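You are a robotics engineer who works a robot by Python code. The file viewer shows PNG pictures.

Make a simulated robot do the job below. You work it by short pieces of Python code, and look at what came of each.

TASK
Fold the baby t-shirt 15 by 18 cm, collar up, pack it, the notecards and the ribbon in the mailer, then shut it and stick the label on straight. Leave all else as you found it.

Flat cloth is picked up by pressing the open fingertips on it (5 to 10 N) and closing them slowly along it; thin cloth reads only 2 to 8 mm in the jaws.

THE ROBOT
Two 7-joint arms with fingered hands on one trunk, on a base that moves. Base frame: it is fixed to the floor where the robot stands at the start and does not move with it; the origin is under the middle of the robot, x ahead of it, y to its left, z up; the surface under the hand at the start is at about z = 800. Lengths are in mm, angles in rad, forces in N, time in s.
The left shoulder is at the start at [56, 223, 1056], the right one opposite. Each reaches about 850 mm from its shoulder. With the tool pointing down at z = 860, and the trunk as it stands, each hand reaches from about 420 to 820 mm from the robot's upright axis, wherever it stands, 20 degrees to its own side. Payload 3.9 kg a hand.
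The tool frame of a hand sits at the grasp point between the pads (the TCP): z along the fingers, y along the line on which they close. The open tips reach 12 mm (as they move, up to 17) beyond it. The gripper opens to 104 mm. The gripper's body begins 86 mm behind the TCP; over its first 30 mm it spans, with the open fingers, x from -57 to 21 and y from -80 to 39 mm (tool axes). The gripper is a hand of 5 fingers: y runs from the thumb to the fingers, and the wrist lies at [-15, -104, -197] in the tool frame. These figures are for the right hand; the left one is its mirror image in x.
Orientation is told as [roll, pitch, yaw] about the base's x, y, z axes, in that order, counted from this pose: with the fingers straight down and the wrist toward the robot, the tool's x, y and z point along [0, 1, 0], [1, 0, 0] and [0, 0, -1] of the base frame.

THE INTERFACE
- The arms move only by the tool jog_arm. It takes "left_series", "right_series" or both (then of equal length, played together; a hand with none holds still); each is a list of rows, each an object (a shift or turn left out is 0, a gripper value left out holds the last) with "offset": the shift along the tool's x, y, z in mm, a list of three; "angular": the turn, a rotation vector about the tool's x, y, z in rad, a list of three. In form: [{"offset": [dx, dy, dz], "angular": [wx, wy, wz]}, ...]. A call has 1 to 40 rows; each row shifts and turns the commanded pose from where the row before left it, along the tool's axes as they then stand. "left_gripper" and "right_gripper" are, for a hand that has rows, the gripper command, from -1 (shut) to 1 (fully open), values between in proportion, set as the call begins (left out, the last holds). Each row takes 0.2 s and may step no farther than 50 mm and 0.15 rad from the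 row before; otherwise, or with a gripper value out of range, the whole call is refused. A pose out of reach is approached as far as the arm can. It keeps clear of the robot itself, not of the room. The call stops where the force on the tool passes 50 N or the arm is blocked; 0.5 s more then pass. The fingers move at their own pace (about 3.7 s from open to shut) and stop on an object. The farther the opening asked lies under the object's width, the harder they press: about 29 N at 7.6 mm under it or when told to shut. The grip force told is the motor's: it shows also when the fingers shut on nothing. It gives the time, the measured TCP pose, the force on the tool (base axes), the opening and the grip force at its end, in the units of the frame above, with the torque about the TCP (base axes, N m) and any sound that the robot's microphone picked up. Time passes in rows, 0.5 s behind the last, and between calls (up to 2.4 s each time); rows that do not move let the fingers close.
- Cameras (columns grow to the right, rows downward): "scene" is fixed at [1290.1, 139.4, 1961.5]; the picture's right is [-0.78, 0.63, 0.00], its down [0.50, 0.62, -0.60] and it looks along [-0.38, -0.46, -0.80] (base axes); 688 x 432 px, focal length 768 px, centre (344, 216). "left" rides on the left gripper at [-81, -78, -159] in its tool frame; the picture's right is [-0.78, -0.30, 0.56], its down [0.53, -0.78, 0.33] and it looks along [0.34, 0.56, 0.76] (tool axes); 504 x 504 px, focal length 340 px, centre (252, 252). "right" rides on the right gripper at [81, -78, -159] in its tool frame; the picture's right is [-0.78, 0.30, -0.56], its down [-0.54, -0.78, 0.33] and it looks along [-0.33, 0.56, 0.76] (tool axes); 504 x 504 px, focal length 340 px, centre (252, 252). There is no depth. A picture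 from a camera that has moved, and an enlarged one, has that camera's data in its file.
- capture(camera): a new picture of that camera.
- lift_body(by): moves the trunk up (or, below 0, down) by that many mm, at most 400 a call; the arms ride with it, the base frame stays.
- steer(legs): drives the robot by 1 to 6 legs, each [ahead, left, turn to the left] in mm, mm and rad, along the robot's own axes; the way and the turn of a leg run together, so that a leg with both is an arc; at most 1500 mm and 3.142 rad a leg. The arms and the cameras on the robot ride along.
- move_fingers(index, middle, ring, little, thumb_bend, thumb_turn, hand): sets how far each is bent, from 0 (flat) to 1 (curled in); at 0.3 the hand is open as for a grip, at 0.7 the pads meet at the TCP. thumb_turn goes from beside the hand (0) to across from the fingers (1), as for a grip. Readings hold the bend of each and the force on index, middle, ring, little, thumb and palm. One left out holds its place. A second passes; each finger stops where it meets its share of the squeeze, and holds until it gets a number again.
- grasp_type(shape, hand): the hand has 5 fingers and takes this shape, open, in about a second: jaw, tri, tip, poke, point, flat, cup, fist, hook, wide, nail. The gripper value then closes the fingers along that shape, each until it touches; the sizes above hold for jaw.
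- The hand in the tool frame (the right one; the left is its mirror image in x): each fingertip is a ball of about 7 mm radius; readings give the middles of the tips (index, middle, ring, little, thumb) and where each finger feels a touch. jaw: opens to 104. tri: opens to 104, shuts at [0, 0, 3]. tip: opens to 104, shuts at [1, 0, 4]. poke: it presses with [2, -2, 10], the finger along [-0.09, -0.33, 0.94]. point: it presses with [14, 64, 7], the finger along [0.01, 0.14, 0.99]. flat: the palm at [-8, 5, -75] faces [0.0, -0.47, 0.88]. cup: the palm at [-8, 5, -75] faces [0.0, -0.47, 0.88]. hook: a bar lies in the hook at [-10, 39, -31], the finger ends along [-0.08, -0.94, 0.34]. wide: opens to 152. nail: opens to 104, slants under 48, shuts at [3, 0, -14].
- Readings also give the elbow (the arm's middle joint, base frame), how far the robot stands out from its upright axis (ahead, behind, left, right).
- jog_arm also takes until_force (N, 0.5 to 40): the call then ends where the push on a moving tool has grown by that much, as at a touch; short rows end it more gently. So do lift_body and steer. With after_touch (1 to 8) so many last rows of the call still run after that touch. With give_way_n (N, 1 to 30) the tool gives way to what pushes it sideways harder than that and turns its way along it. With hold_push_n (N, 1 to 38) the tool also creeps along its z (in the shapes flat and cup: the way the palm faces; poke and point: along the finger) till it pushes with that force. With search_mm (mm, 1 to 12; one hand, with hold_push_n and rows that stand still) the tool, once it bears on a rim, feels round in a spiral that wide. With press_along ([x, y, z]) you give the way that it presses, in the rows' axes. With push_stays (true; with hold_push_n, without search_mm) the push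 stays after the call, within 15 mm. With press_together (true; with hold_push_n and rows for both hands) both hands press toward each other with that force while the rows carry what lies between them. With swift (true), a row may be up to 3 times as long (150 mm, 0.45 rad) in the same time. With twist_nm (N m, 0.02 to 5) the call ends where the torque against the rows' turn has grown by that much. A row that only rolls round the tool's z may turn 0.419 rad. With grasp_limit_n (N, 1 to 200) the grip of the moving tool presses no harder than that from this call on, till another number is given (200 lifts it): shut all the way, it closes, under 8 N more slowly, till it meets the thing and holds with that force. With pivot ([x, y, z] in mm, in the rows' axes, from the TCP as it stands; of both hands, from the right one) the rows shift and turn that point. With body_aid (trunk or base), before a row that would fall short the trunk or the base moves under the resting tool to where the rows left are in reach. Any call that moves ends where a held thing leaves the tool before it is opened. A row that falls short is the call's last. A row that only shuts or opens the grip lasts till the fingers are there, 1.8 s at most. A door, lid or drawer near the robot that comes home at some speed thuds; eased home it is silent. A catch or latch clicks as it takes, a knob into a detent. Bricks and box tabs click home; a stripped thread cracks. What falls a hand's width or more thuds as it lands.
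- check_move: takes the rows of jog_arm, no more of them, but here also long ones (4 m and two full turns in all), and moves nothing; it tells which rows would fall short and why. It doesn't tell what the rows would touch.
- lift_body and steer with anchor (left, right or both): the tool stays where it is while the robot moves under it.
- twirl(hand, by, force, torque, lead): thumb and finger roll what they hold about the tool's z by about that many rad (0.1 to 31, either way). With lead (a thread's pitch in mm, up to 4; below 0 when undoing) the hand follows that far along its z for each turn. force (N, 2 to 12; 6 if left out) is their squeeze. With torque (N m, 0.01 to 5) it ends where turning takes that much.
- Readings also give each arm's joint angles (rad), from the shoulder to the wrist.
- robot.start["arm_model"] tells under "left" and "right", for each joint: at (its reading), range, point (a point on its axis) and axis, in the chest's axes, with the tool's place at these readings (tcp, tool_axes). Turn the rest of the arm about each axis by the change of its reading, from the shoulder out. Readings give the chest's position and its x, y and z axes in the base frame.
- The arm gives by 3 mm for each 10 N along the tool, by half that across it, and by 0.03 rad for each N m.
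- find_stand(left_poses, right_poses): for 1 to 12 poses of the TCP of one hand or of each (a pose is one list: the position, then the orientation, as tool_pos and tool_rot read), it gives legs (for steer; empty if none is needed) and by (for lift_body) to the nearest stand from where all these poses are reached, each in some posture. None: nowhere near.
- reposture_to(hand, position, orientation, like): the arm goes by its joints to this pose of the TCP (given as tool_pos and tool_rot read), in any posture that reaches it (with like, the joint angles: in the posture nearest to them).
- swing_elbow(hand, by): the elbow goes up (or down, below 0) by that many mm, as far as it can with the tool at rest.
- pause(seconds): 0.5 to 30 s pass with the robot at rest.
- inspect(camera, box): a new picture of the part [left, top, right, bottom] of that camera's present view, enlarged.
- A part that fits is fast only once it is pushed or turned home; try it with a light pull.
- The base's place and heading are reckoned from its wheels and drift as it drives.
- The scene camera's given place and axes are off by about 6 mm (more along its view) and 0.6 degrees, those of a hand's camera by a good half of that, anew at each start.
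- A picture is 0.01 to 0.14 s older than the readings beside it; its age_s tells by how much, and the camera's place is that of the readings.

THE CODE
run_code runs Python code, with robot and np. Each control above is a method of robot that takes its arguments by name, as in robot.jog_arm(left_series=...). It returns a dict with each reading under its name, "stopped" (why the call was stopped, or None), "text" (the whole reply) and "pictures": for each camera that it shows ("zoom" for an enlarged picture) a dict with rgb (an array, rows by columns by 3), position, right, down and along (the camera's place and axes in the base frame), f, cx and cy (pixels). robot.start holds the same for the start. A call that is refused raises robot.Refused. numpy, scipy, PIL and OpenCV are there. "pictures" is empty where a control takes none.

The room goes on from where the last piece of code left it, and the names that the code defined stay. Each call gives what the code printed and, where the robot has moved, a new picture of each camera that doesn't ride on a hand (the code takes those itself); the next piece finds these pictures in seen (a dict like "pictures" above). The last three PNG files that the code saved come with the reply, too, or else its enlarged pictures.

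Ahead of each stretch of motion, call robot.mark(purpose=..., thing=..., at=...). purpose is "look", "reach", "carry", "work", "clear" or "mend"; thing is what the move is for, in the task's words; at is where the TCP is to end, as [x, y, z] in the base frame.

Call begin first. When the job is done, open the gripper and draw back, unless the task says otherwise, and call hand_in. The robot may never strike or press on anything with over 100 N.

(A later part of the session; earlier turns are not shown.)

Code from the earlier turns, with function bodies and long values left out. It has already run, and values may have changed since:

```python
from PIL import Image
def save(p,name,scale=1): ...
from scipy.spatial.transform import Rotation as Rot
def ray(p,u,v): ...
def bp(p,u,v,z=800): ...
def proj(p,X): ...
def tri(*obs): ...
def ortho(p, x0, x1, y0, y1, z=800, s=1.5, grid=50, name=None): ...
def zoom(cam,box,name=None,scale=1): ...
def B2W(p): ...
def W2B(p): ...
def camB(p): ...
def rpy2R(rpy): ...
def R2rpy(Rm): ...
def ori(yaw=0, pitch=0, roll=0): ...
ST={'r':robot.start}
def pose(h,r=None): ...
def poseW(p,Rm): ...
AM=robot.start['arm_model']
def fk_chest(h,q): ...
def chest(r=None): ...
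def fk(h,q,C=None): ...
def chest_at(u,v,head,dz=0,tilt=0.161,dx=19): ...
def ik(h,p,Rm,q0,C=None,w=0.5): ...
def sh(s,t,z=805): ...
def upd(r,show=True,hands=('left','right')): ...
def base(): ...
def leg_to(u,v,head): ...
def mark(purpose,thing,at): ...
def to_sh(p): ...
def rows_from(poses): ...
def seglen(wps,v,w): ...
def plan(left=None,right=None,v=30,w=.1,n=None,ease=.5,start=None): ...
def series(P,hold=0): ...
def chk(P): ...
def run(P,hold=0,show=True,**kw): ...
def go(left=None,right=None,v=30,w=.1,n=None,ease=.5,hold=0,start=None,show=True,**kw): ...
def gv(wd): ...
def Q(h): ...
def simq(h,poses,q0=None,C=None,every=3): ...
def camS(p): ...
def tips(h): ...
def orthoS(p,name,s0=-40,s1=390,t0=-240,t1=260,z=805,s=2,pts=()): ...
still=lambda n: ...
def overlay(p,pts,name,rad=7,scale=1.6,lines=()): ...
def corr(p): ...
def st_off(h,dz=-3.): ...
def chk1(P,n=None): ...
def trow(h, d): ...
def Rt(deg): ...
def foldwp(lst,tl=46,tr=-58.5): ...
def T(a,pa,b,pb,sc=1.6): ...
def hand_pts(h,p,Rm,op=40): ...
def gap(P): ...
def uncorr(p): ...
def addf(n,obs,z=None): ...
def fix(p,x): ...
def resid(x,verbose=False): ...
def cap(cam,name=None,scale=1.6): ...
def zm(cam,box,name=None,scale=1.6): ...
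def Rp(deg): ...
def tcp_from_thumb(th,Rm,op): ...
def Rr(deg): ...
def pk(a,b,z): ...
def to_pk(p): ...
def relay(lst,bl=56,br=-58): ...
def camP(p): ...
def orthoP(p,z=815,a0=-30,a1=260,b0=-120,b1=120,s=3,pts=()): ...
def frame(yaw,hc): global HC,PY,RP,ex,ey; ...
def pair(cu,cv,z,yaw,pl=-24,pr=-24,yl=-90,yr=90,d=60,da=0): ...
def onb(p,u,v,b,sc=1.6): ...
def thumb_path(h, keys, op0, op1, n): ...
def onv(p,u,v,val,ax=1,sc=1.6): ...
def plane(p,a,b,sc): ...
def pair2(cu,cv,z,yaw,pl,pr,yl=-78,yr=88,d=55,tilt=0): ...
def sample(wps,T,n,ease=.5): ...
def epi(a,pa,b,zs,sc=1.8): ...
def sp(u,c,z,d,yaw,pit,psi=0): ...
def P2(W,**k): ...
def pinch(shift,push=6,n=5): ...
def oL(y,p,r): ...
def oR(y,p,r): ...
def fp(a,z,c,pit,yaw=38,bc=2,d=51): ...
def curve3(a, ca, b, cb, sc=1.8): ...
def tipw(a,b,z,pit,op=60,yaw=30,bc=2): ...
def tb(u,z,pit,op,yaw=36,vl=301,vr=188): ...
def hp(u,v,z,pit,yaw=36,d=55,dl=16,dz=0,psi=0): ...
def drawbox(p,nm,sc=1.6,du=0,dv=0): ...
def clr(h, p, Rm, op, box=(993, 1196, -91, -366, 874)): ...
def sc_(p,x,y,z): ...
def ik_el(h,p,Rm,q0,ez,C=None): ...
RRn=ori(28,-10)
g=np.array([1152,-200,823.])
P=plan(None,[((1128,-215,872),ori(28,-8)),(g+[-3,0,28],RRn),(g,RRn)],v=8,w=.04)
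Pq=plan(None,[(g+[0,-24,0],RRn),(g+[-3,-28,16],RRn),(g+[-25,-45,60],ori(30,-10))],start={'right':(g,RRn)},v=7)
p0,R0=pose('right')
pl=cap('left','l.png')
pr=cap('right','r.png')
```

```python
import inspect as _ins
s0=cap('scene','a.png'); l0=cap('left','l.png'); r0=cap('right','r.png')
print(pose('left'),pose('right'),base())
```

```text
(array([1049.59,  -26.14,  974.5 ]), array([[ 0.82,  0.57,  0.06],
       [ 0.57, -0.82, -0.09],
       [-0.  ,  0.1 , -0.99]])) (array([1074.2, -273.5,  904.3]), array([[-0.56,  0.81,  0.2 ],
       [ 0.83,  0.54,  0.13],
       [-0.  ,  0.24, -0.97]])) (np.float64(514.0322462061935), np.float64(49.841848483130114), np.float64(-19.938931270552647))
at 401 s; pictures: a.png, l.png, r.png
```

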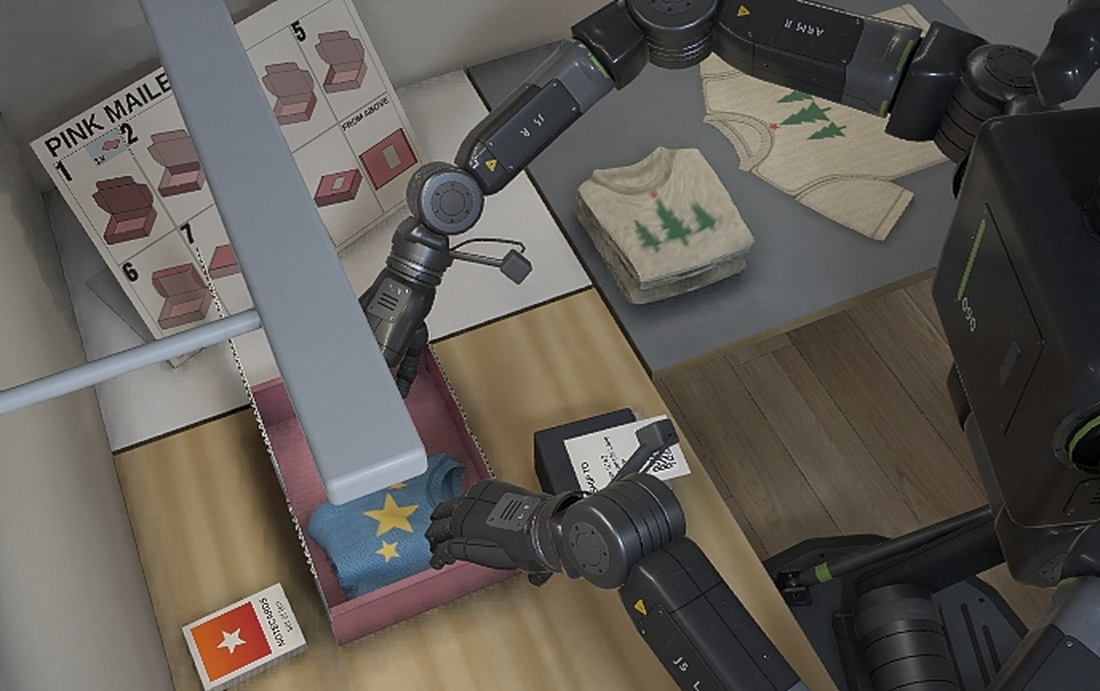

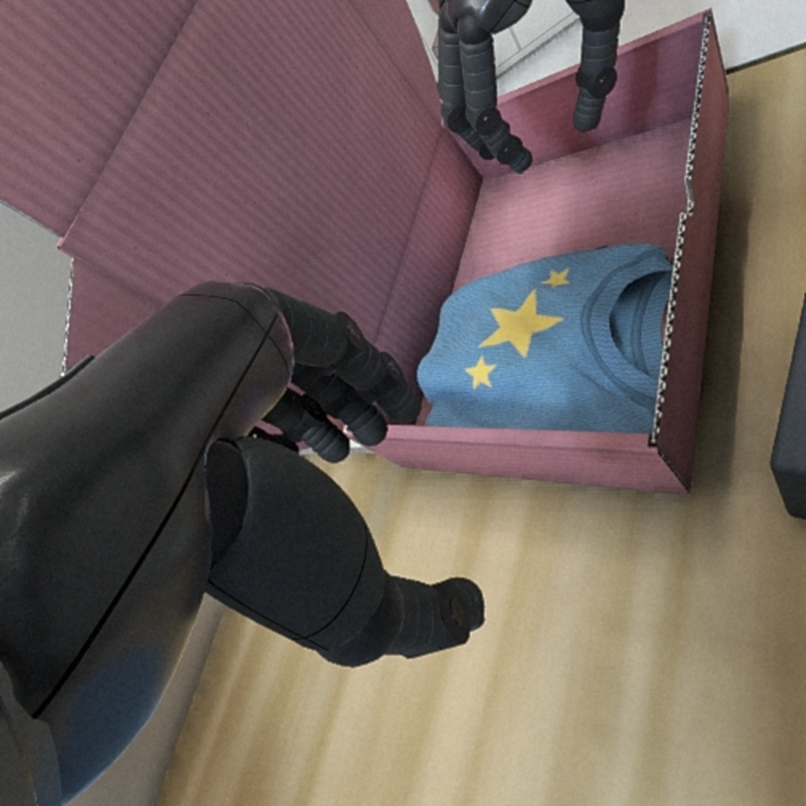

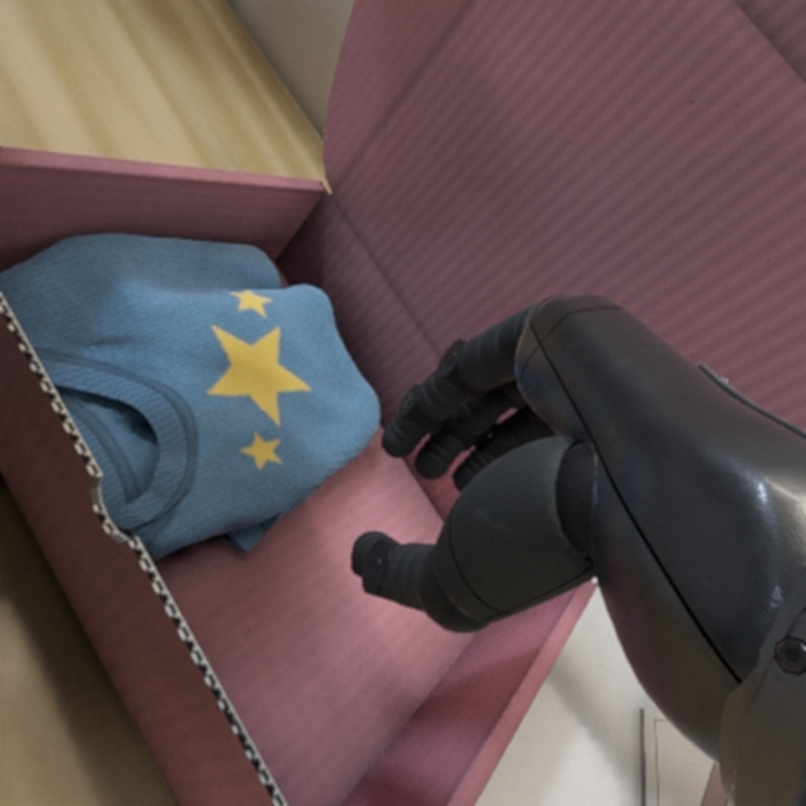

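```python
z1=zm('scene',[10,0,280,240],'a.png',scale=2.0)
zc=zm('scene',[100,345,210,432],'l.png',scale=1.6)
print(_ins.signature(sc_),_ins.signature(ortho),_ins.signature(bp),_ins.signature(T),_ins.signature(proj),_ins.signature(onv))
print([k for k in ST['r'].keys()])
print(Q('left'),Q('right')); print(np.array(AM['left']['range']).T,np.array(AM['right']['range']).T)
```

```text
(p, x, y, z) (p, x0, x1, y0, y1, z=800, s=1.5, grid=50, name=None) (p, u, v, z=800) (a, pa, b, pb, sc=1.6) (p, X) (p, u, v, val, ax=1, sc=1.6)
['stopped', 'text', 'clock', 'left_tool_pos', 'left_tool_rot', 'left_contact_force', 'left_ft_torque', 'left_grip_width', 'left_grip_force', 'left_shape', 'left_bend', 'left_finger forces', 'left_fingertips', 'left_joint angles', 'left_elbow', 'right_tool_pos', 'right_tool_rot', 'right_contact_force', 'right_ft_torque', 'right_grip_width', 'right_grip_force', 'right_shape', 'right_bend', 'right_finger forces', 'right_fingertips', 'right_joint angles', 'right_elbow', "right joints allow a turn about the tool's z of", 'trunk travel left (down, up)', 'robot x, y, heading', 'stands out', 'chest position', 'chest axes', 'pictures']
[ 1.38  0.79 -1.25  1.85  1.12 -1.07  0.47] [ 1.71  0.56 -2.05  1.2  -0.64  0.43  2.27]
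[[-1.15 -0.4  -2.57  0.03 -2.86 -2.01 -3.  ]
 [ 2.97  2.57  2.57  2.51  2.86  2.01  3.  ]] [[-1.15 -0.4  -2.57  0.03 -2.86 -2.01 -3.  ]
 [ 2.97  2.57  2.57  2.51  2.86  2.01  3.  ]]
at 401 s; pictures: a.png, l.png
```

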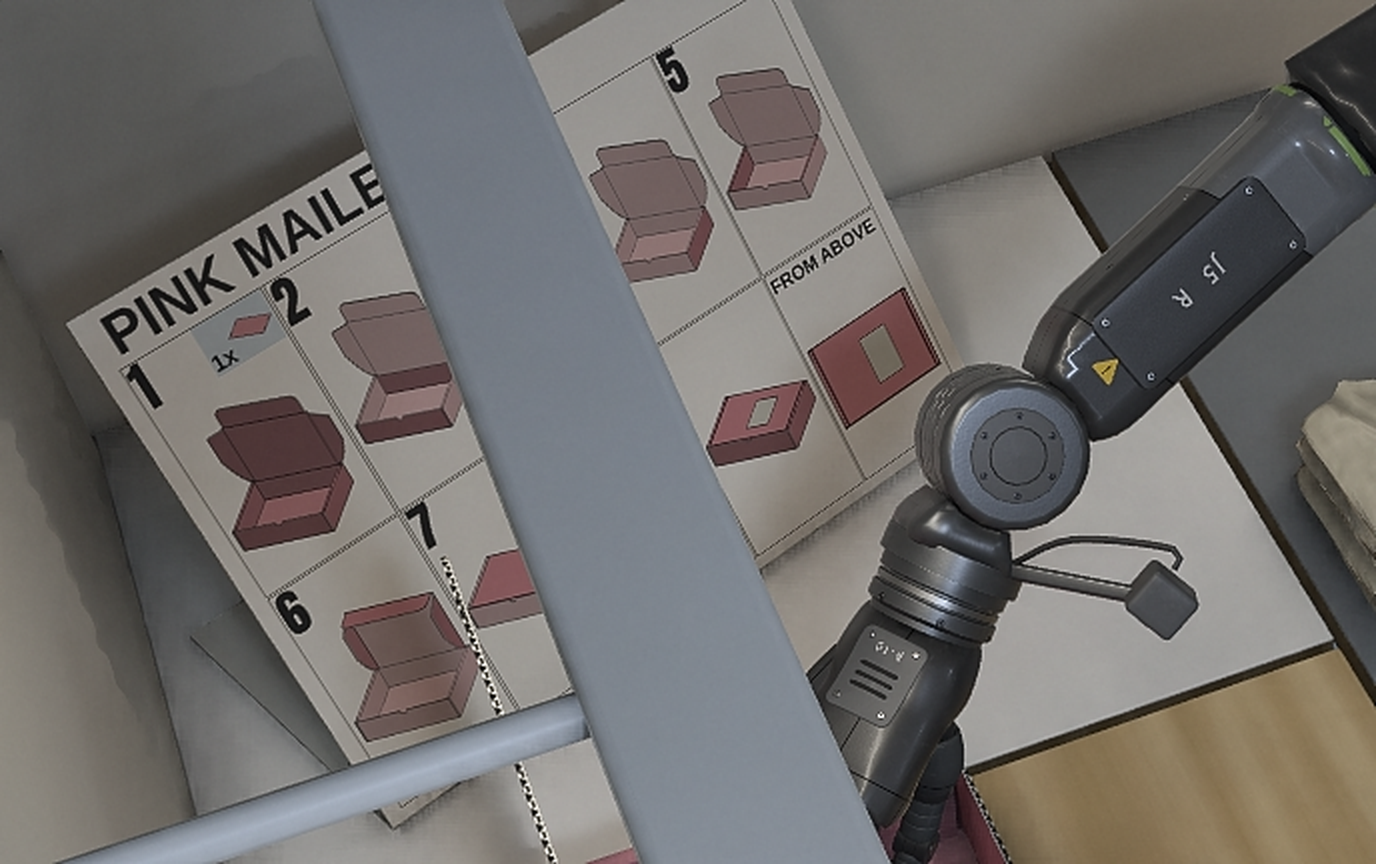

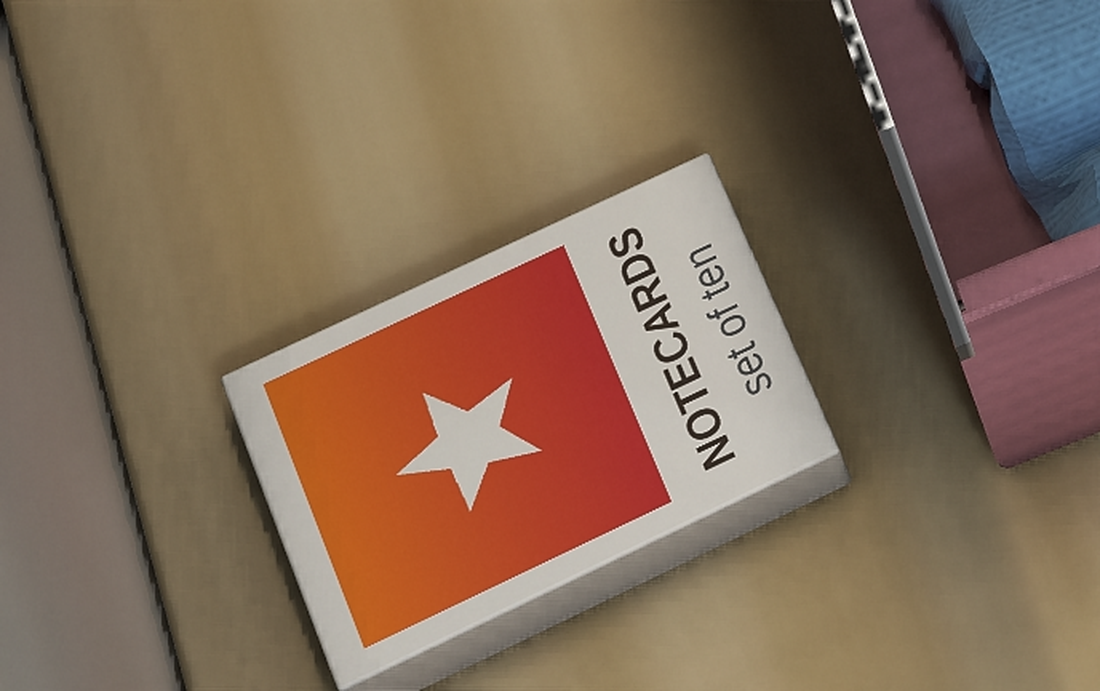

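```python
for nm,(x,y) in dict(farR=(222,378),nearR=(709,153),nearL=(838,450)).items(): print(nm,sc_(zc,x,y,819).round(0))
print('bottom nearL',sc_(zc,849,483,801).round(0))
# box reference in same zoom
print('box back-left bottom',sc_(zc,1000,467,801).round(0),' wall-left rim inner',sc_(zc,957,282,874).round(0))
print('wall line',sc_(zc,10,30,801).round(0),sc_(zc,183,685,801).round(0))
# sign
for nm,(x,y) in dict(bl=(395,828),bmid=(762,570),b3=(915,462)).items(): print(nm,bp(z1,x/2,y/2,801).round(0))
for z in (1050,1100,1150,1200): print(z,bp(z1,66/2,322/2,z).round(0))
print('table seam',sc_(s0,112,455,801).round(0),sc_(s0,590,290,801).round(0))
print(ST['r']['stands out'],ST['r']['chest position'],ST['r']['chest axes'],ST['r']['trunk travel left (down, up)'])
print(chest())
```

```text
farR [1339. -139.  819.]
nearR [1237. -147.  819.]
nearL [1232.  -75.  819.]
bottom nearL [1232.  -76.  801.]
box back-left bottom [1203.  -66.  801.]  wall-left rim inner [1200.  -72.  874.]
wall line [1363. -244.  801.] [1364.  -88.  801.]
bl [1270. -469.  801.]
bmid [1042. -561.  801.]
b3 [ 936. -603.  801.]
1050 [1328. -619. 1050.]
1100 [1322. -560. 1100.]
1150 [1315. -500. 1150.]
1200 [1309. -440. 1200.]
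table seam [1363. -381.  801.] [ 780. -380.  801.]
[700.0, 380.0, 520.0, 460.0] [498.5, -77.3, 1162.9] [[0.8178, -0.5733, -0.0502], [0.5741, 0.8188, -0.0001], [0.0411, -0.0288, 0.9987]] [-278.0, 114.0]
(array([ 501.51,   54.46, 1162.9 ]), array([[ 0.94,  0.34,  0.05],
       [-0.34,  0.94, -0.02],
       [-0.05, -0.  ,  1.  ]]))
at 401 s; pictures: none, as the robot has not moved
```

```python
print('r0 crease',onv(r0,345,170,1203,0).round(1),onv(r0,468,3,1203,0).round(1))
print('l0 wing top',onv(l0,73,258,1203,0).round(1),'lid corner',onv(l0,58,245,1203,0).round(1),'edge',onv(l0,62,365,1203,0).round(1))
print('lid top crease r0',onv(r0,735,2,1203,0).round(1),onv(r0,804,68,1203,0).round(1),'l0',onv(l0,70,232,1203,0).round(1),onv(l0,200,2,1203,0).round(1))
print('scene lid top edge',[sc_(s0,x,y,1130).round(0) for x,y in [(208,272),(225,322)]])
def wingpose(side,phi,r=42,z=1005,beta=35,cre=(1204.5,-96),th=None):
    # side +1: left wing, -1: right wing; thumb on the outer face
    a=np.radians(phi); t=np.radians(phi if th is None else th); b=np.radians(beta)
    w=np.array([-np.sin(a),side*np.cos(a),0]); n=np.array([np.cos(a),side*np.sin(a),0])
    wt=np.array([-np.sin(t),side*np.cos(t),0])
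    zz=-np.cos(b)*w-np.sin(b)*np.array([0,0,1.]); y=-n
    return np.array([cre[0],cre[1],z])+r*wt, np.c_[np.cross(y,zz),y,zz]
C1=chest_at(590,25,-25,dz=101,tilt=.05,dx=-13)
for beta in (30,45):
    print('beta',beta)
    Ws=[pose('left'),wingpose(1,50,r=120,beta=beta)]+[wingpose(1,a,beta=beta) for a in (12,40,70,100,125)]+[(np.array([1285,-129,817.]),ori(-86,-3))]
    q=Q('left')
    for k in range(1,len(Ws)):
        Pk=plan(left=[Ws[k]],start={'left':Ws[k-1]},n=8)['left']
        for p,Rm in Pk: q,e,er=ik('left',p,Rm,q,C1,w=2)
        pts=fk('left',q,C1)[2]; print(p.round(0),np.degrees(R2rpy(Rm)).round(0),q.round(2),round(e,1),round(er,3),'elb',pts[3].round(0),'wr',pts[5].round(0))
for o in [(34,-5),(45,-3),(60,0)]:
    for p in [(1100,-305,816),(1085,-300,816)]:
        print(o,p,clr('right',np.array(p,float),ori(*o),20,(1002,1204,-95,-368,874)))
print(simq('right',plan(right=[((1095,-303,816),ori(40,-4))],n=6)['right'],C=C1))
```

```text
r0 crease [1203.   -97.   892.3] [1203.   -98.   998.1]
l0 wing top [1203.   -94.4 1064.2] lid corner [1203.   -96.1 1071.4] edge [1203.   -48.5 1048.7]
lid top crease r0 [1203.  -190.2 1069.5] [1203.  -226.7 1071.9] l0 [1203.  -104.3 1069.9] [1203.  -257.9 1068.5]
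scene lid top edge [array([1202., -295., 1130.]), array([1203., -234., 1130.])]
beta 30
[1113.  -19. 1005.] [  60.    0. -130.] [ 1.26  1.26 -1.31  2.09  1.8  -0.43 -1.64] 0.0 0.0 elb [ 941.  447. 1123.] wr [1055.  166. 1117.]
[1196.  -55. 1005.] [  60.    0. -168.] [ 1.31  0.74 -1.1   1.06  2.38 -1.45 -2.64] 0.0 0.0 elb [1018.  302. 1091.] wr [1264.  127. 1117.]
[1178.  -64. 1005.] [  60.    0. -140.] [ 1.24  1.   -1.18  1.66  2.16 -0.72 -2.12] 0.0 0.0 elb [ 986.  381. 1095.] wr [1153.  128. 1117.]
[1165.  -82. 1005.] [  60.    0. -110.] [ 1.17  0.94 -1.16  2.01  0.78 -0.66 -0.61] 0.0 0.0 elb [ 989.  367. 1078.] wr [1047.   72. 1117.]
[1163. -103. 1005.] [ 60.   0. -80.] [ 1.12  0.58 -1.12  2.01  0.2  -1.35 -0.11] 0.0 0.0 elb [1008.  261. 1032.] wr [ 984.  -29. 1117.]
[1170. -120. 1005.] [ 60.   0. -55.] [ 1.18  0.28 -1.17  1.73 -0.02 -1.74  0.07] 0.0 0.0 elb [1005.  161. 1031.] wr [ 976. -128. 1117.]
[1285. -129.  817.] [  0.  -3. -86.] [ 1.32  0.09 -0.57  0.13  1.26 -1.08 -1.31] 7.0 0.036 elb [1005.  100. 1082.] wr [1278.  -10. 1009.]
beta 45
[1113.  -19. 1005.] [  45.    0. -130.] [ 1.28  1.15 -1.17  1.98  1.81 -0.78 -1.43] 0.0 0.0 elb [ 963.  421. 1117.] wr [1081.  144. 1155.]
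[1196.  -55. 1005.] [  45.    0. -168.] [ 1.4   0.64 -1.1   0.97  2.19 -1.6  -2.41] 0.0 0.0 elb [1029.  269. 1109.] wr [1271.   93. 1155.]
[1178.  -64. 1005.] [  45.    0. -140.] [ 1.31  0.89 -1.13  1.54  2.01 -1.01 -1.82] 0.0 0.0 elb [1005.  347. 1101.] wr [1175.  102. 1155.]
[1165.  -82. 1005.] [  45.    0. -110.] [ 1.36  0.9  -1.25  1.89  1.2  -0.78 -0.72] 0.0 0.0 elb [1005.  351. 1110.] wr [1080.   61. 1155.]
[1163. -103. 1005.] [ 45.   0. -80.] [ 1.34  0.65 -1.24  1.93  0.59 -1.27  0.03] 0.0 0.0 elb [1025.  273. 1092.] wr [1018.  -23. 1155.]
[1170. -120. 1005.] [ 45.   0. -55.] [ 1.38  0.39 -1.28  1.73  0.4  -1.65  0.32] 0.0 0.0 elb [1028.  187. 1092.] wr [1005. -108. 1155.]
[1285. -129.  817.] [  0.  -3. -86.] [ 1.33  0.1  -0.8   0.13  1.49 -1.07 -1.31] 7.0 0.036 elb [1005.  100. 1082.] wr [1278.  -10. 1009.]
(34, -5) (1100, -305, 816) [ 30.  46. 177.  17.]
(34, -5) (1085, -300, 816) [ 18.  61. 172.  20.]
(45, -3) (1100, -305, 816) [ 39.  41. 173.  15.]
(45, -3) (1085, -300, 816) [ 27.  56. 168.  17.]
(60, 0) (1100, -305, 816) [ 54.  37. 168.  15.]
(60, 0) (1085, -300, 816) [ 41.  52. 163.  17.]
right 0 [1074. -274.  904.] [ 1.84  0.58 -2.21  1.53 -0.67  0.24  2.37] 0.0 0.0 elb [ 704. -454. 1211.] wr [ 959. -368. 1071.]
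right 3 [1085. -288.  860.] [ 1.71  0.51 -2.15  1.34 -0.67  0.38  2.26] 0.0 0.0 elb [ 724. -443. 1178.] wr [ 986. -380. 1039.]
right 6 [1095. -303.  816.] [ 1.59  0.42 -2.1   1.11 -0.66  0.53  2.14] 0.0 0.0 elb [ 747. -423. 1144.] wr [1014. -390. 1005.]
[ 1.59  0.42 -2.1   1.11 -0.66  0.53  2.14]
at 401 s; pictures: none, as the robot has not moved
```

```python
print(fk('left',Q('left'))[2].round(0)); print(fk('right',Q('right'))[2].round(0))
qL=np.array([1.3,.4,-.9,1.0,1.4,-1.1,-1.2])
for nm,C in [('590,25,-25,+100',C1),('590,25,-25,0',chest_at(590,25,-25)),('590,25,-25,+50',chest_at(590,25,-25,dz=50,tilt=.105,dx=3)),('620,25,-25,+100',chest_at(620,25,-25,dz=101,tilt=.05,dx=-13)),('610,25,-32,+100',chest_at(610,25,-32,dz=101,tilt=.05,dx=-13))]:
    print(nm)
    for t,(p,Rm) in dict(cards=((1283,-129,817),ori(-86,-3)),place=((1130,-292,821),ori(-88,-5)),place2=((1130,-292,821),ori(-75,-5))).items():
        q,e,er=ik('left',np.array(p,float),Rm,qL,C,w=1); pts=fk('left',q,C)[2]
        print('  ',t,q.round(2),round(e,1),'sh',pts[1].round(0),'elb',pts[3].round(0),'wr',pts[5].round(0),round(np.linalg.norm(pts[5]-pts[1])))
print(robot.find_stand(left_poses=[list(np.r_[poseW(np.array([1283,-129,817.]),ori(-86,-3))[0],poseW(np.array([1283,-129,817.]),ori(-86,-3))[1]])])['text'] if False else '')
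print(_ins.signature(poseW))
```

```text
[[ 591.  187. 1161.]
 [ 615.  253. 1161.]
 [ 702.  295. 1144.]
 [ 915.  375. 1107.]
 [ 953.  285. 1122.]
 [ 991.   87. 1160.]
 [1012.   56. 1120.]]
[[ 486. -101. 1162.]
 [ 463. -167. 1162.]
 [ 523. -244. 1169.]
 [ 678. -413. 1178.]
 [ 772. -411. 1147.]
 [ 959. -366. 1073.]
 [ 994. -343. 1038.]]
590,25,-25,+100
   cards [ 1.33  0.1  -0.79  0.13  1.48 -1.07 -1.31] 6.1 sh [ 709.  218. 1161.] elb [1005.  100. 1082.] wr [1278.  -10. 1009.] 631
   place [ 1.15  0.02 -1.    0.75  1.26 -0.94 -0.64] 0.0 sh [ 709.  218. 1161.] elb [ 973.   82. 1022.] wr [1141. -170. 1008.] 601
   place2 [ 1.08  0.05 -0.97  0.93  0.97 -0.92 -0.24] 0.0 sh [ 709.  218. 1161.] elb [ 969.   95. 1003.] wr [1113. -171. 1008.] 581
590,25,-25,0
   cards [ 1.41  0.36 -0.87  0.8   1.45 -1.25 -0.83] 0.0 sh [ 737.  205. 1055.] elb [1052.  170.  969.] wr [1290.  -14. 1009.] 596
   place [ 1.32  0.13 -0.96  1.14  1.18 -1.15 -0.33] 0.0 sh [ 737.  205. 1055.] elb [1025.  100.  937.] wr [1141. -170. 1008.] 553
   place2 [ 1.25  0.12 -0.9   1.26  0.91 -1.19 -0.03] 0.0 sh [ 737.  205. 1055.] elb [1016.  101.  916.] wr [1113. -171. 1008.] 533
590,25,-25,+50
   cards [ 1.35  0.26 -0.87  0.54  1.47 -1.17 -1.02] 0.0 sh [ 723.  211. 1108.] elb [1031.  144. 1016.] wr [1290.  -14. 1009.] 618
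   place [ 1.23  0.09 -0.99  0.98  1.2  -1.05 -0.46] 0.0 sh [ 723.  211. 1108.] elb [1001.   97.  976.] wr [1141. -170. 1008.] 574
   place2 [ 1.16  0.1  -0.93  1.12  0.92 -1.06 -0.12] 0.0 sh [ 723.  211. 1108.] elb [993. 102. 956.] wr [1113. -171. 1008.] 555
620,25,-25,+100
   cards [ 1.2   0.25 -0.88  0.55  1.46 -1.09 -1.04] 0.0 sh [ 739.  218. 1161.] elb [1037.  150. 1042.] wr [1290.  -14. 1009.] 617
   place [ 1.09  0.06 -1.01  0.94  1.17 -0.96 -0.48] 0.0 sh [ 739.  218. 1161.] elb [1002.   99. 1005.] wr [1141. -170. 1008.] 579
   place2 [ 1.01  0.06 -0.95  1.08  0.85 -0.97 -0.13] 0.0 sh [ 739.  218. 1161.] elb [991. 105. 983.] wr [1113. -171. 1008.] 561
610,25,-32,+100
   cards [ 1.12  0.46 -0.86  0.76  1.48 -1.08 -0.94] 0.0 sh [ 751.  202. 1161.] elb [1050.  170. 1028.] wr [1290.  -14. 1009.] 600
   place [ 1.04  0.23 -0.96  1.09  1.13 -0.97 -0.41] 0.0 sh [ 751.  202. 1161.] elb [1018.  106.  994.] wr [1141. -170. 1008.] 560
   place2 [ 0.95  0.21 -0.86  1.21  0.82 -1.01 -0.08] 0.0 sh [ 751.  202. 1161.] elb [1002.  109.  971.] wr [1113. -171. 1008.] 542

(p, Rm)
at 401 s; pictures: none, as the robot has not moved
```

```python
mark('reach','notecards',pose('left')[0])
lg=leg_to(597,27,-25); print(lg)
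upd(robot.steer(legs=[lg],anchor='both'))
print(base(),chest()[0].round(0),Q('left'),Q('right'))
l1=cap('left','l.png'); r1=cap('right','r.png')
print('r0 crease',onv(r1,345,170,1203,0).round(1),onv(r1,468,3,1203,0).round(1))
```

```text
[85.42683889852891, 10.605206194669007, -0.08833231299858241]
t 403.5 stopped None
left p [1049.6  -24.8  974.7] rpy [ -0.2  -5.9 -55.1] F [ 0.9 -0.5 -0.8] w 59.4 g 0.0 ff [0.0, 0.0, 0.1, 0.0, 0.0, 0.1] elb [ 991.  385. 1110.]
right p [1075.4 -272.7  904.5] rpy [ -0.3 -14.2  34. ] F [-0.   0.5 -0.7] w 28.6 g 0.0 ff [0.0, 0.0, 0.1, 0.0, 0.0, 0.0] elb [ 704. -455. 1212.]
(np.float64(598.0511691696097), np.float64(30.33824409656773), np.float64(-25.152847206243138)) [ 584.   34. 1163.] [ 1.31  1.01 -1.21  2.25  1.02 -1.16  0.74] [ 1.84  0.59 -2.21  1.55 -0.69  0.23  2.38]
r0 crease [1203.   -96.4  893.7] [1203.   -96.9  999.1]
at 404 s; pictures: scene, l.png, r.png
```

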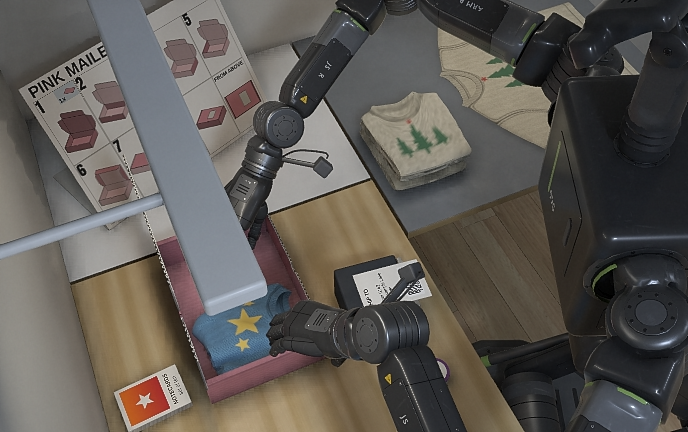

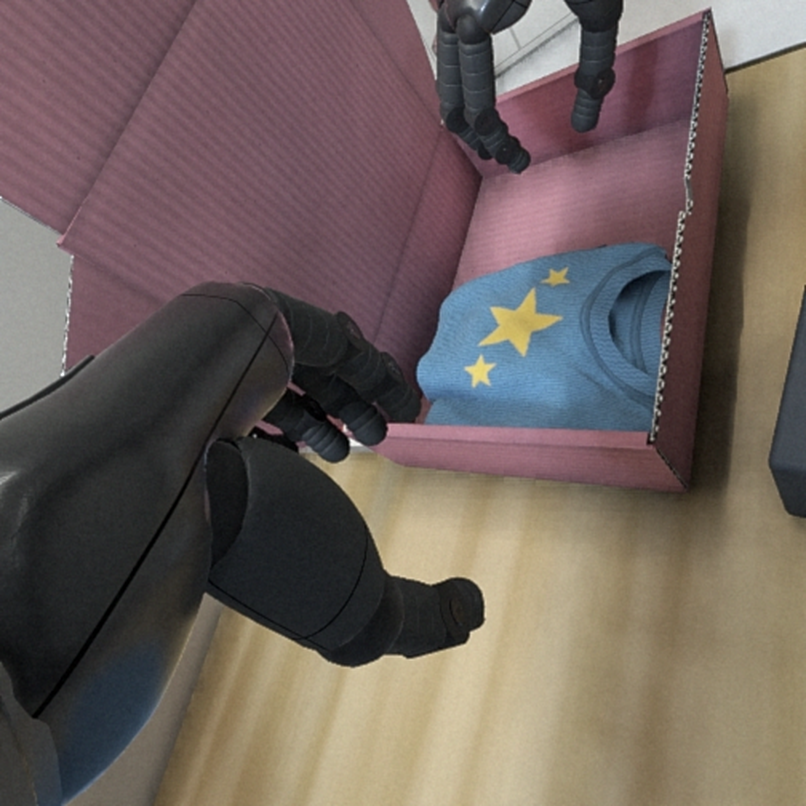

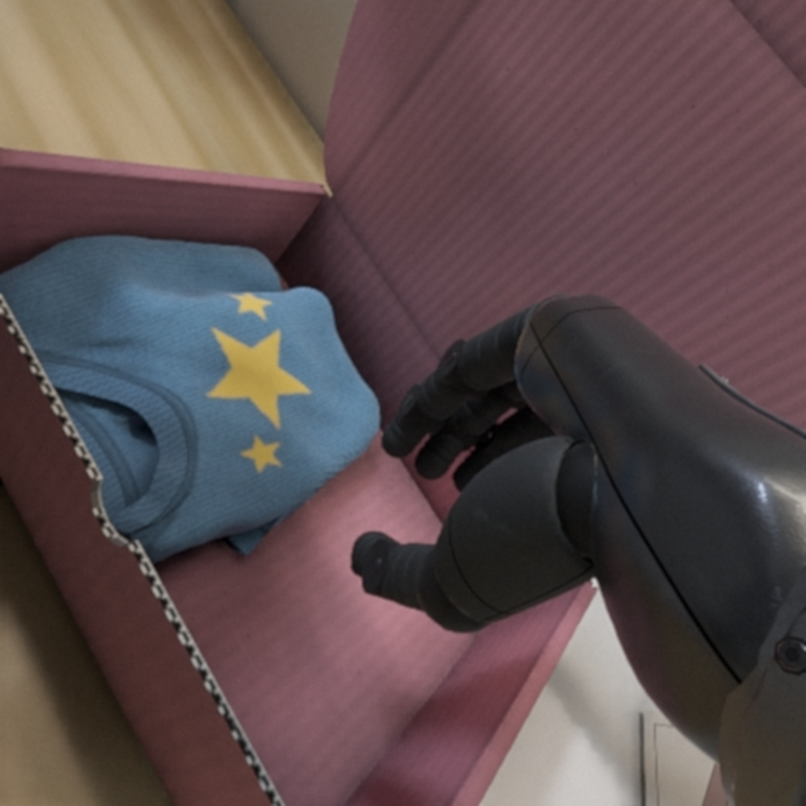

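```python
CRE=(1204.5,-96.)
pre=wingpose(1,10,r=78,th=0,cre=CRE)
p0,R0=pose('left')
from scipy.spatial.transform import Slerp
def slerp(Ra,Rb,t): return Slerp([0,1],Rot.from_matrix([Ra,Rb]))(t).as_matrix()
mid=(np.array([1160,8,1000.]),slerp(R0,pre[1],.7))
rp=(np.array([1095,-303,821.]),ori(40,-3))
P=plan(left=[mid,pre],right=[((1086,-290,865),ori(37,-9)),rp],v=30,w=.11)
print(len(P['left']))
def wingclr(h,p,Rm,op,side=1,th=0,cre=CRE):
    out=[(7,876),(27,896),(45,928),(55,957),(61,1000),(61,1030),(47,1047),(1,1064)]
    t=np.radians(th); w=np.array([-np.sin(t),side*np.cos(t)])
    pts=[]
    for r,z in out:
        for f in np.linspace(0,1,5): pts.append([cre[0]+w[0]*r*f,cre[1]+w[1]*r*f,z])
    pts=np.array(pts); H=hand_pts(h,p,Rm,op)
    return (np.linalg.norm(H[:,None,:3]-pts[None],axis=2)-H[:,None,3]).min()
print([round(wingclr('left',p,Rm,55)) for p,Rm in P['left']])
print('wall',[round(1365-(hand_pts('left',p,Rm)[:,0]+hand_pts('left',p,Rm)[:,3]).max()) for p,Rm in P['left']])
print([clr('right',p,Rm,29,(1003,1204,-95,-367,874)).min() for p,Rm in P['right']])
print(gap(P).min()); chk1(P); q=simq('left',P['left'],every=5)
```

```text
21
[84, 82, 79, 77, 75, 73, 72, 68, 64, 60, 56, 52, 48, 44, 41, 37, 32, 24, 17, 12, 8]
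wall [249, 246, 243, 240, 236, 233, 230, 227, 223, 217, 202, 182, 161, 141, 121, 103, 86, 70, 57, 46, 37]
[np.float64(50.0), np.float64(50.0), np.float64(50.0), np.float64(50.0), np.float64(50.0), np.float64(50.0), np.float64(50.0), np.float64(50.0), np.float64(50.0), np.float64(49.0), np.float64(47.0), np.float64(44.0), np.float64(43.0), np.float64(41.0), np.float64(40.0), np.float64(36.0), np.float64(32.0), np.float64(28.0), np.float64(26.0), np.float64(24.0), np.float64(21.0)]
181.0
check: every row is in reach
left 0 [1050.  -25.  975.] [ 1.31  1.   -1.21  2.25  1.01 -1.17  0.75] 0.0 0.0 elb [ 995.  384. 1108.] wr [ 991.   86. 1160.]
left 5 [1083.   -4.  984.] [ 1.27  1.18 -1.21  2.18  1.23 -0.79  0.11] 0.0 0.0 elb [ 963.  432. 1119.] wr [1032.  139. 1149.]
left 10 [1129.    7.  995.] [ 1.12  1.19 -1.04  1.88  2.01 -0.75 -1.25] 0.0 0.0 elb [ 954.  438. 1102.] wr [1115.  183. 1133.]
left 15 [1175.    4. 1002.] [ 1.11  0.96 -0.89  1.43  2.27 -1.26 -2.1 ] 0.0 0.0 elb [ 988.  380. 1074.] wr [1215.  186. 1126.]
left 20 [1204.  -18. 1005.] [ 1.26  0.72 -0.92  1.01  2.22 -1.64 -2.57] 0.0 0.0 elb [1023.  302. 1083.] wr [1281.  151. 1130.]
at 404 s; pictures: scene
```

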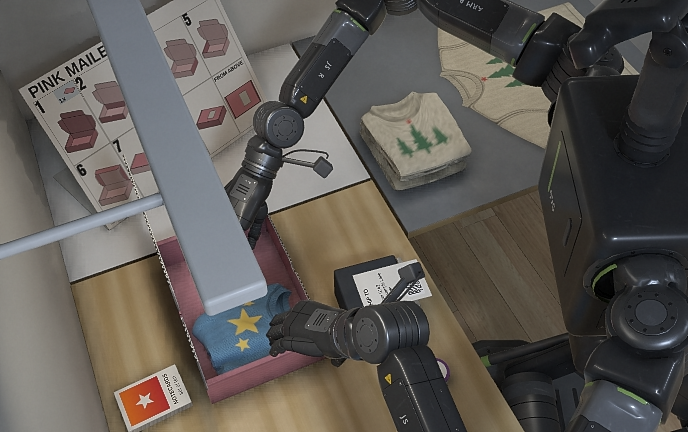

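```python
mark('reach','mailer (left wing, in the way of the notecards)',pre[0])
run(P,left_gripper=gv(56))
l2=cap('left','l.png'); r2=cap('right','r.png'); s2=cap('scene','a.png')
print(tips('left').round(0),tips('right').round(0))
```

```text
t 408.8 stopped None
left p [1204.6  -17.6 1005. ] rpy [  55.    -0.3 -169.8] F [ 0.6 -0.  -0.7] w 55.5 g 0.0 ff [0.1, 0.0, 0.0, 0.0, 0.0, 0.0] elb [1020.  305. 1085.]
right p [1095.2 -303.6  821. ] rpy [ 0.2 -3.1 39.9] F [-0.1  0.3 -0.5] w 28.6 g 0.0 ff [0.0, 0.0, 0.1, 0.1, 0.0, 0.1] elb [ 748. -425. 1153.]
  | left joints allow a turn about the tool's z of: [0.698, -2.443]
  | right joints allow a turn about the tool's z of: [0.349, -0.698]
[[1170.  -24.  998.]
 [1172.  -32. 1012.]
 [1173.  -39. 1027.]
 [1170.  -37. 1047.]
 [1239.  -14. 1003.]] [[1108. -285.  819.]
 [1119. -298.  819.]
 [1130. -310.  823.]
 [1141. -321.  836.]
 [1078. -318.  817.]]
at 409 s; pictures: scene, l.png, r.png, a.png
```

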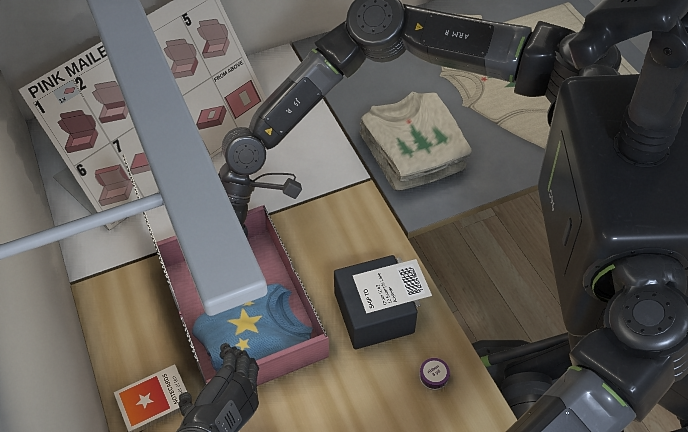

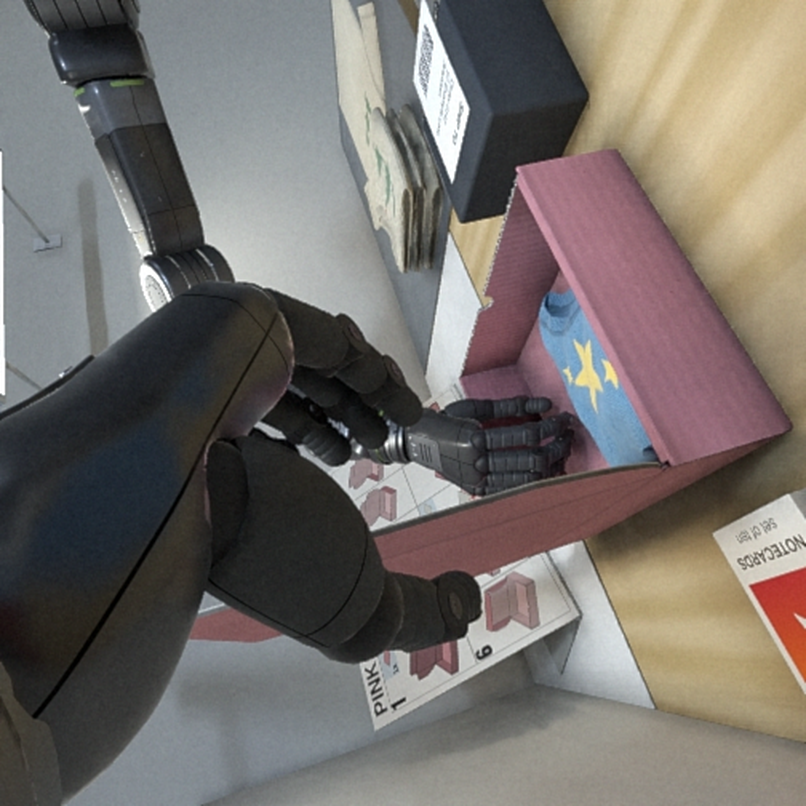

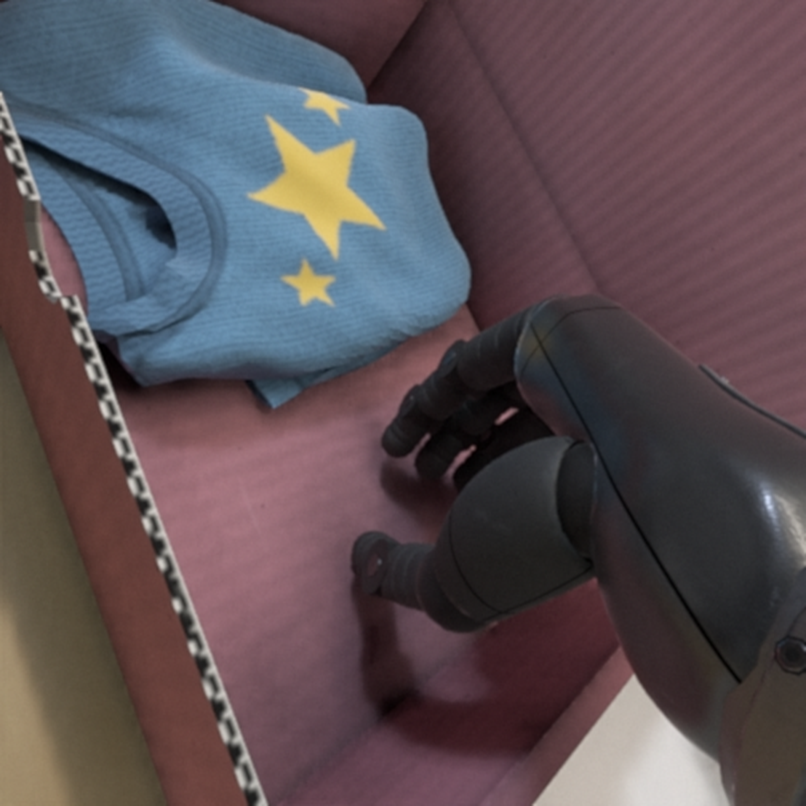

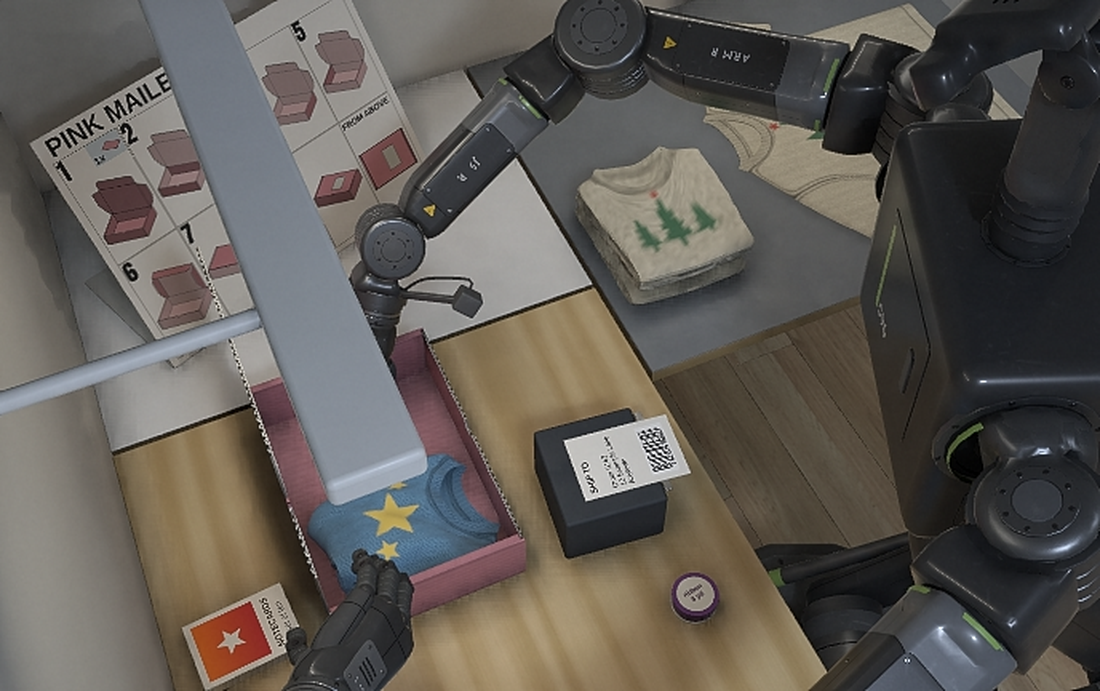

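```python
for (x,y),v in [((663,465),-89),((600,468),-62),((530,484),-44),((450,510),-37),((375,533),-35)]: print(onv(l2,x,y,v,1).round(1))
print('box bottom back-left',sc_(l2,792,427,801).round(1),'front-left',sc_(l2,614,149,801).round(1),'rim front-left',sc_(l2,517,167,874).round(1))
print('cards nearR',sc_(l2,712,533,819).round(1),'nearL',sc_(l2,797,492,819).round(1),'right edge',sc_(l2,803,722,819).round(1))
print('sign TL',T(l2,(376,729),s2,(30,143)),'BL',T(l2,(581,616),s2,(175,366)),sc_(l2,581,616,801).round(0))
print('wall',sc_(l2,655,708,801).round(0))
print('ribbon',sc_(s2,695,595,819).round(0),'box front-left bottom scene',sc_(s2,526,570,801).round(0))
```

```text
[1206.1  -89.   870.9]
[1204.1  -62.   915.9]
[1206.   -44.   955.4]
[1208.4  -37.   991.2]
[1209.2  -35.  1020.8]
box bottom back-left [1208.  -82.  801.] front-left [1002.  -81.  801.] rim front-left [1009.  -74.  874.]
cards nearR [1241. -159.  819.] nearL [1238.  -82.  819.] right edge [1346. -167.  819.]
sign TL (array([1324.71, -611.67, 1056.46]), [np.float64(2.272263573182472), np.float64(2.2722635731821312)]) BL (array([1270.76, -467.06,  807.72]), [np.float64(1.0148879377890139), np.float64(1.014887937789018)]) [1272. -486.  801.]
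wall [1361. -394.  801.]
ribbon [858.  36. 819.] box front-left bottom scene [1000.  -67.  801.]
at 409 s; pictures: none, as the robot has not moved
```

```python
CRE=(1206.,-95.5)
mark('work','mailer (hold it steady)',(1095,-303,815))
upd(robot.jog_arm(right_series=still(3),hold_push_n=8,push_stays=True),hands=('right',))
g=wingpose(1,7,r=43,th=0,cre=CRE)
mark('reach','mailer (left wing)',g[0])
go(left=[g],n=4,left_gripper=gv(26))
upd(robot.jog_arm(left_series=still(3),left_gripper=-1,grasp_limit_n=15))
print(tips('left').round(0))
l3=cap('left','l.png')
```

```text
t 409.9 stopped None
right p [1096.5 -303.3  816.3] rpy [ 0.1 -3.  39.9] F [-1.9 -0.6  8.9] w 29.8 g 0.1 ff [0.1, 0.0, 0.1, 0.0, 9.1, 0.0] elb [ 750. -422. 1149.]
  | right joints allow a turn about the tool's z of: [0.349, -0.698]
t 411.4 stopped None
left p [1206.2  -52.5 1005.5] rpy [  55.1    0.1 -173.1] F [ 0.3 -0.1 -0.5] w 24.3 g 0.1 ff [0.1, 0.1, 0.1, 0.0, 0.0, 0.1] elb [1032.  265. 1094.]
  | left joints allow a turn about the tool's z of: [0.524, -2.443]
t 413.6 stopped None
left p [1205.9  -53.2 1005.1] rpy [  55.1    0.3 -173.2] F [ 0.8 -1.9 -0.5] w 0.0 g 14.9 ff [6.2, 3.7, 2.0, 1.8, 13.9, 0.0] elb [1032.  265. 1094.]
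right p [1096.1 -303.4  817. ] rpy [-0.1 -2.8 39.8] F [-2.6  0.2  9.8] w 26.2 g 0.0 ff [0.0, 0.1, 0.0, 0.0, 9.8, 0.0] elb [ 750. -423. 1151.]
  | left joints allow a turn about the tool's z of: [0.524, -2.443]
[[1202.  -53.  998.]
 [1204.  -63. 1012.]
 [1204.  -69. 1028.]
 [1205.  -68. 1048.]
 [1215.  -55. 1003.]]
at 414 s; pictures: scene, l.png
```

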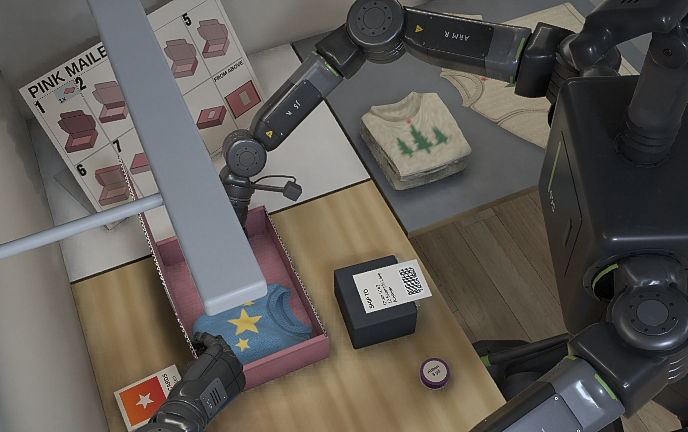

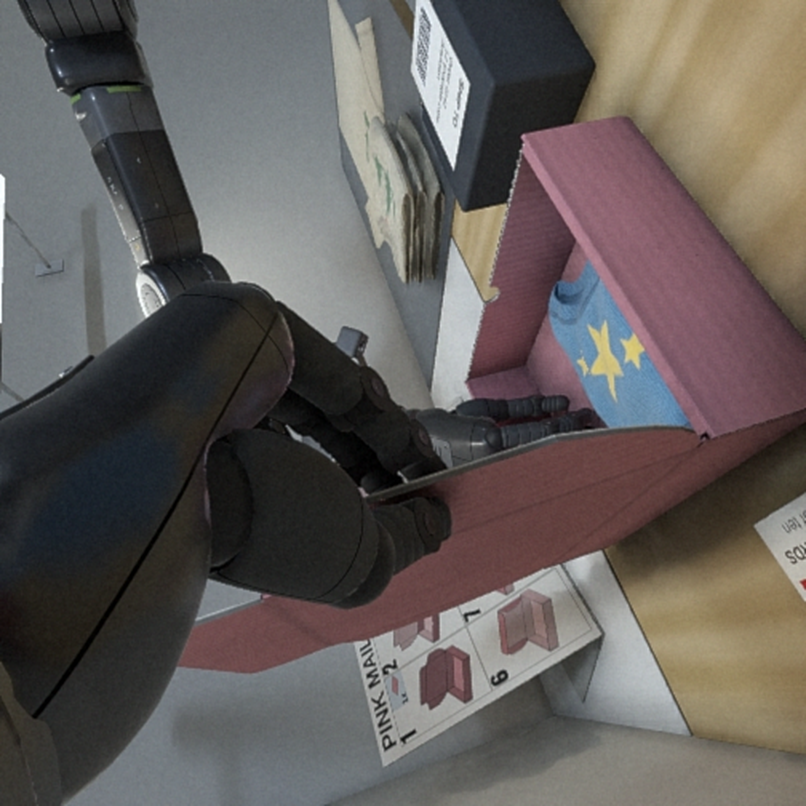

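```python
CRE=(1207.5,-95.5)
p0,R0=pose('left')
c=np.array([CRE[0],CRE[1],0])
def swing(p0,R0,ang,lag,c=c,n=12,side=1):
    out=[]
    for t in np.linspace(0,1,n+1)[1:]:
        Ra=Rot.from_euler('z',np.radians(side*ang*t)).as_matrix(); Rb=Rot.from_euler('z',np.radians(side*(ang-lag)*t)).as_matrix()
        out.append((c+Ra@(p0-c),Rb@R0))
    return out
W=swing(p0,R0,122,5)
P=plan(left=W,w=.11,ease=.3); print(len(P['left']),gap(P).min())
ok=chk1(P)
if ok and gap(P).min()>25:
    mark('work','mailer (fold the left wing in)',W[-1][0])
    run(P,hold=2,until_force=14)
    upd(ST['r'],hands=('right',))
    print(tips('left').round(0),ST['r']['left_ft_torque'])
    l4=cap('left','l.png'); s4=cap('scene','a.png')
```

```text
20 106.0
check: every row is in reach
t 418.4 stopped None
left p [1170.7 -120.6 1005.4] rpy [ 55.3   0.9 -56.4] F [-1.2 -0.6  1.8] w 0.0 g 14.8 ff [4.7, 3.3, 3.3, 3.3, 14.6, 0.0] elb [1019.  172. 1053.]
  | left joints allow a turn about the tool's z of: [2.443, -1.92]
t 418.4 stopped None
right p [1097.  -304.8  816.1] rpy [-0.3 -3.  39.9] F [ 1.6 -0.9  6.6] w 30.1 g 0.0 ff [0.1, 0.1, 0.0, 0.0, 7.1, 0.0] elb [ 751. -423. 1149.]
  | left joints allow a turn about the tool's z of: [2.443, -1.92]
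[[1173. -122.  999.]
 [1181. -118. 1012.]
 [1187. -116. 1028.]
 [1186. -116. 1049.]
 [1168. -111. 1004.]] [0.2, 0.06, -0.13]
at 418 s; pictures: scene, l.png, a.png
```

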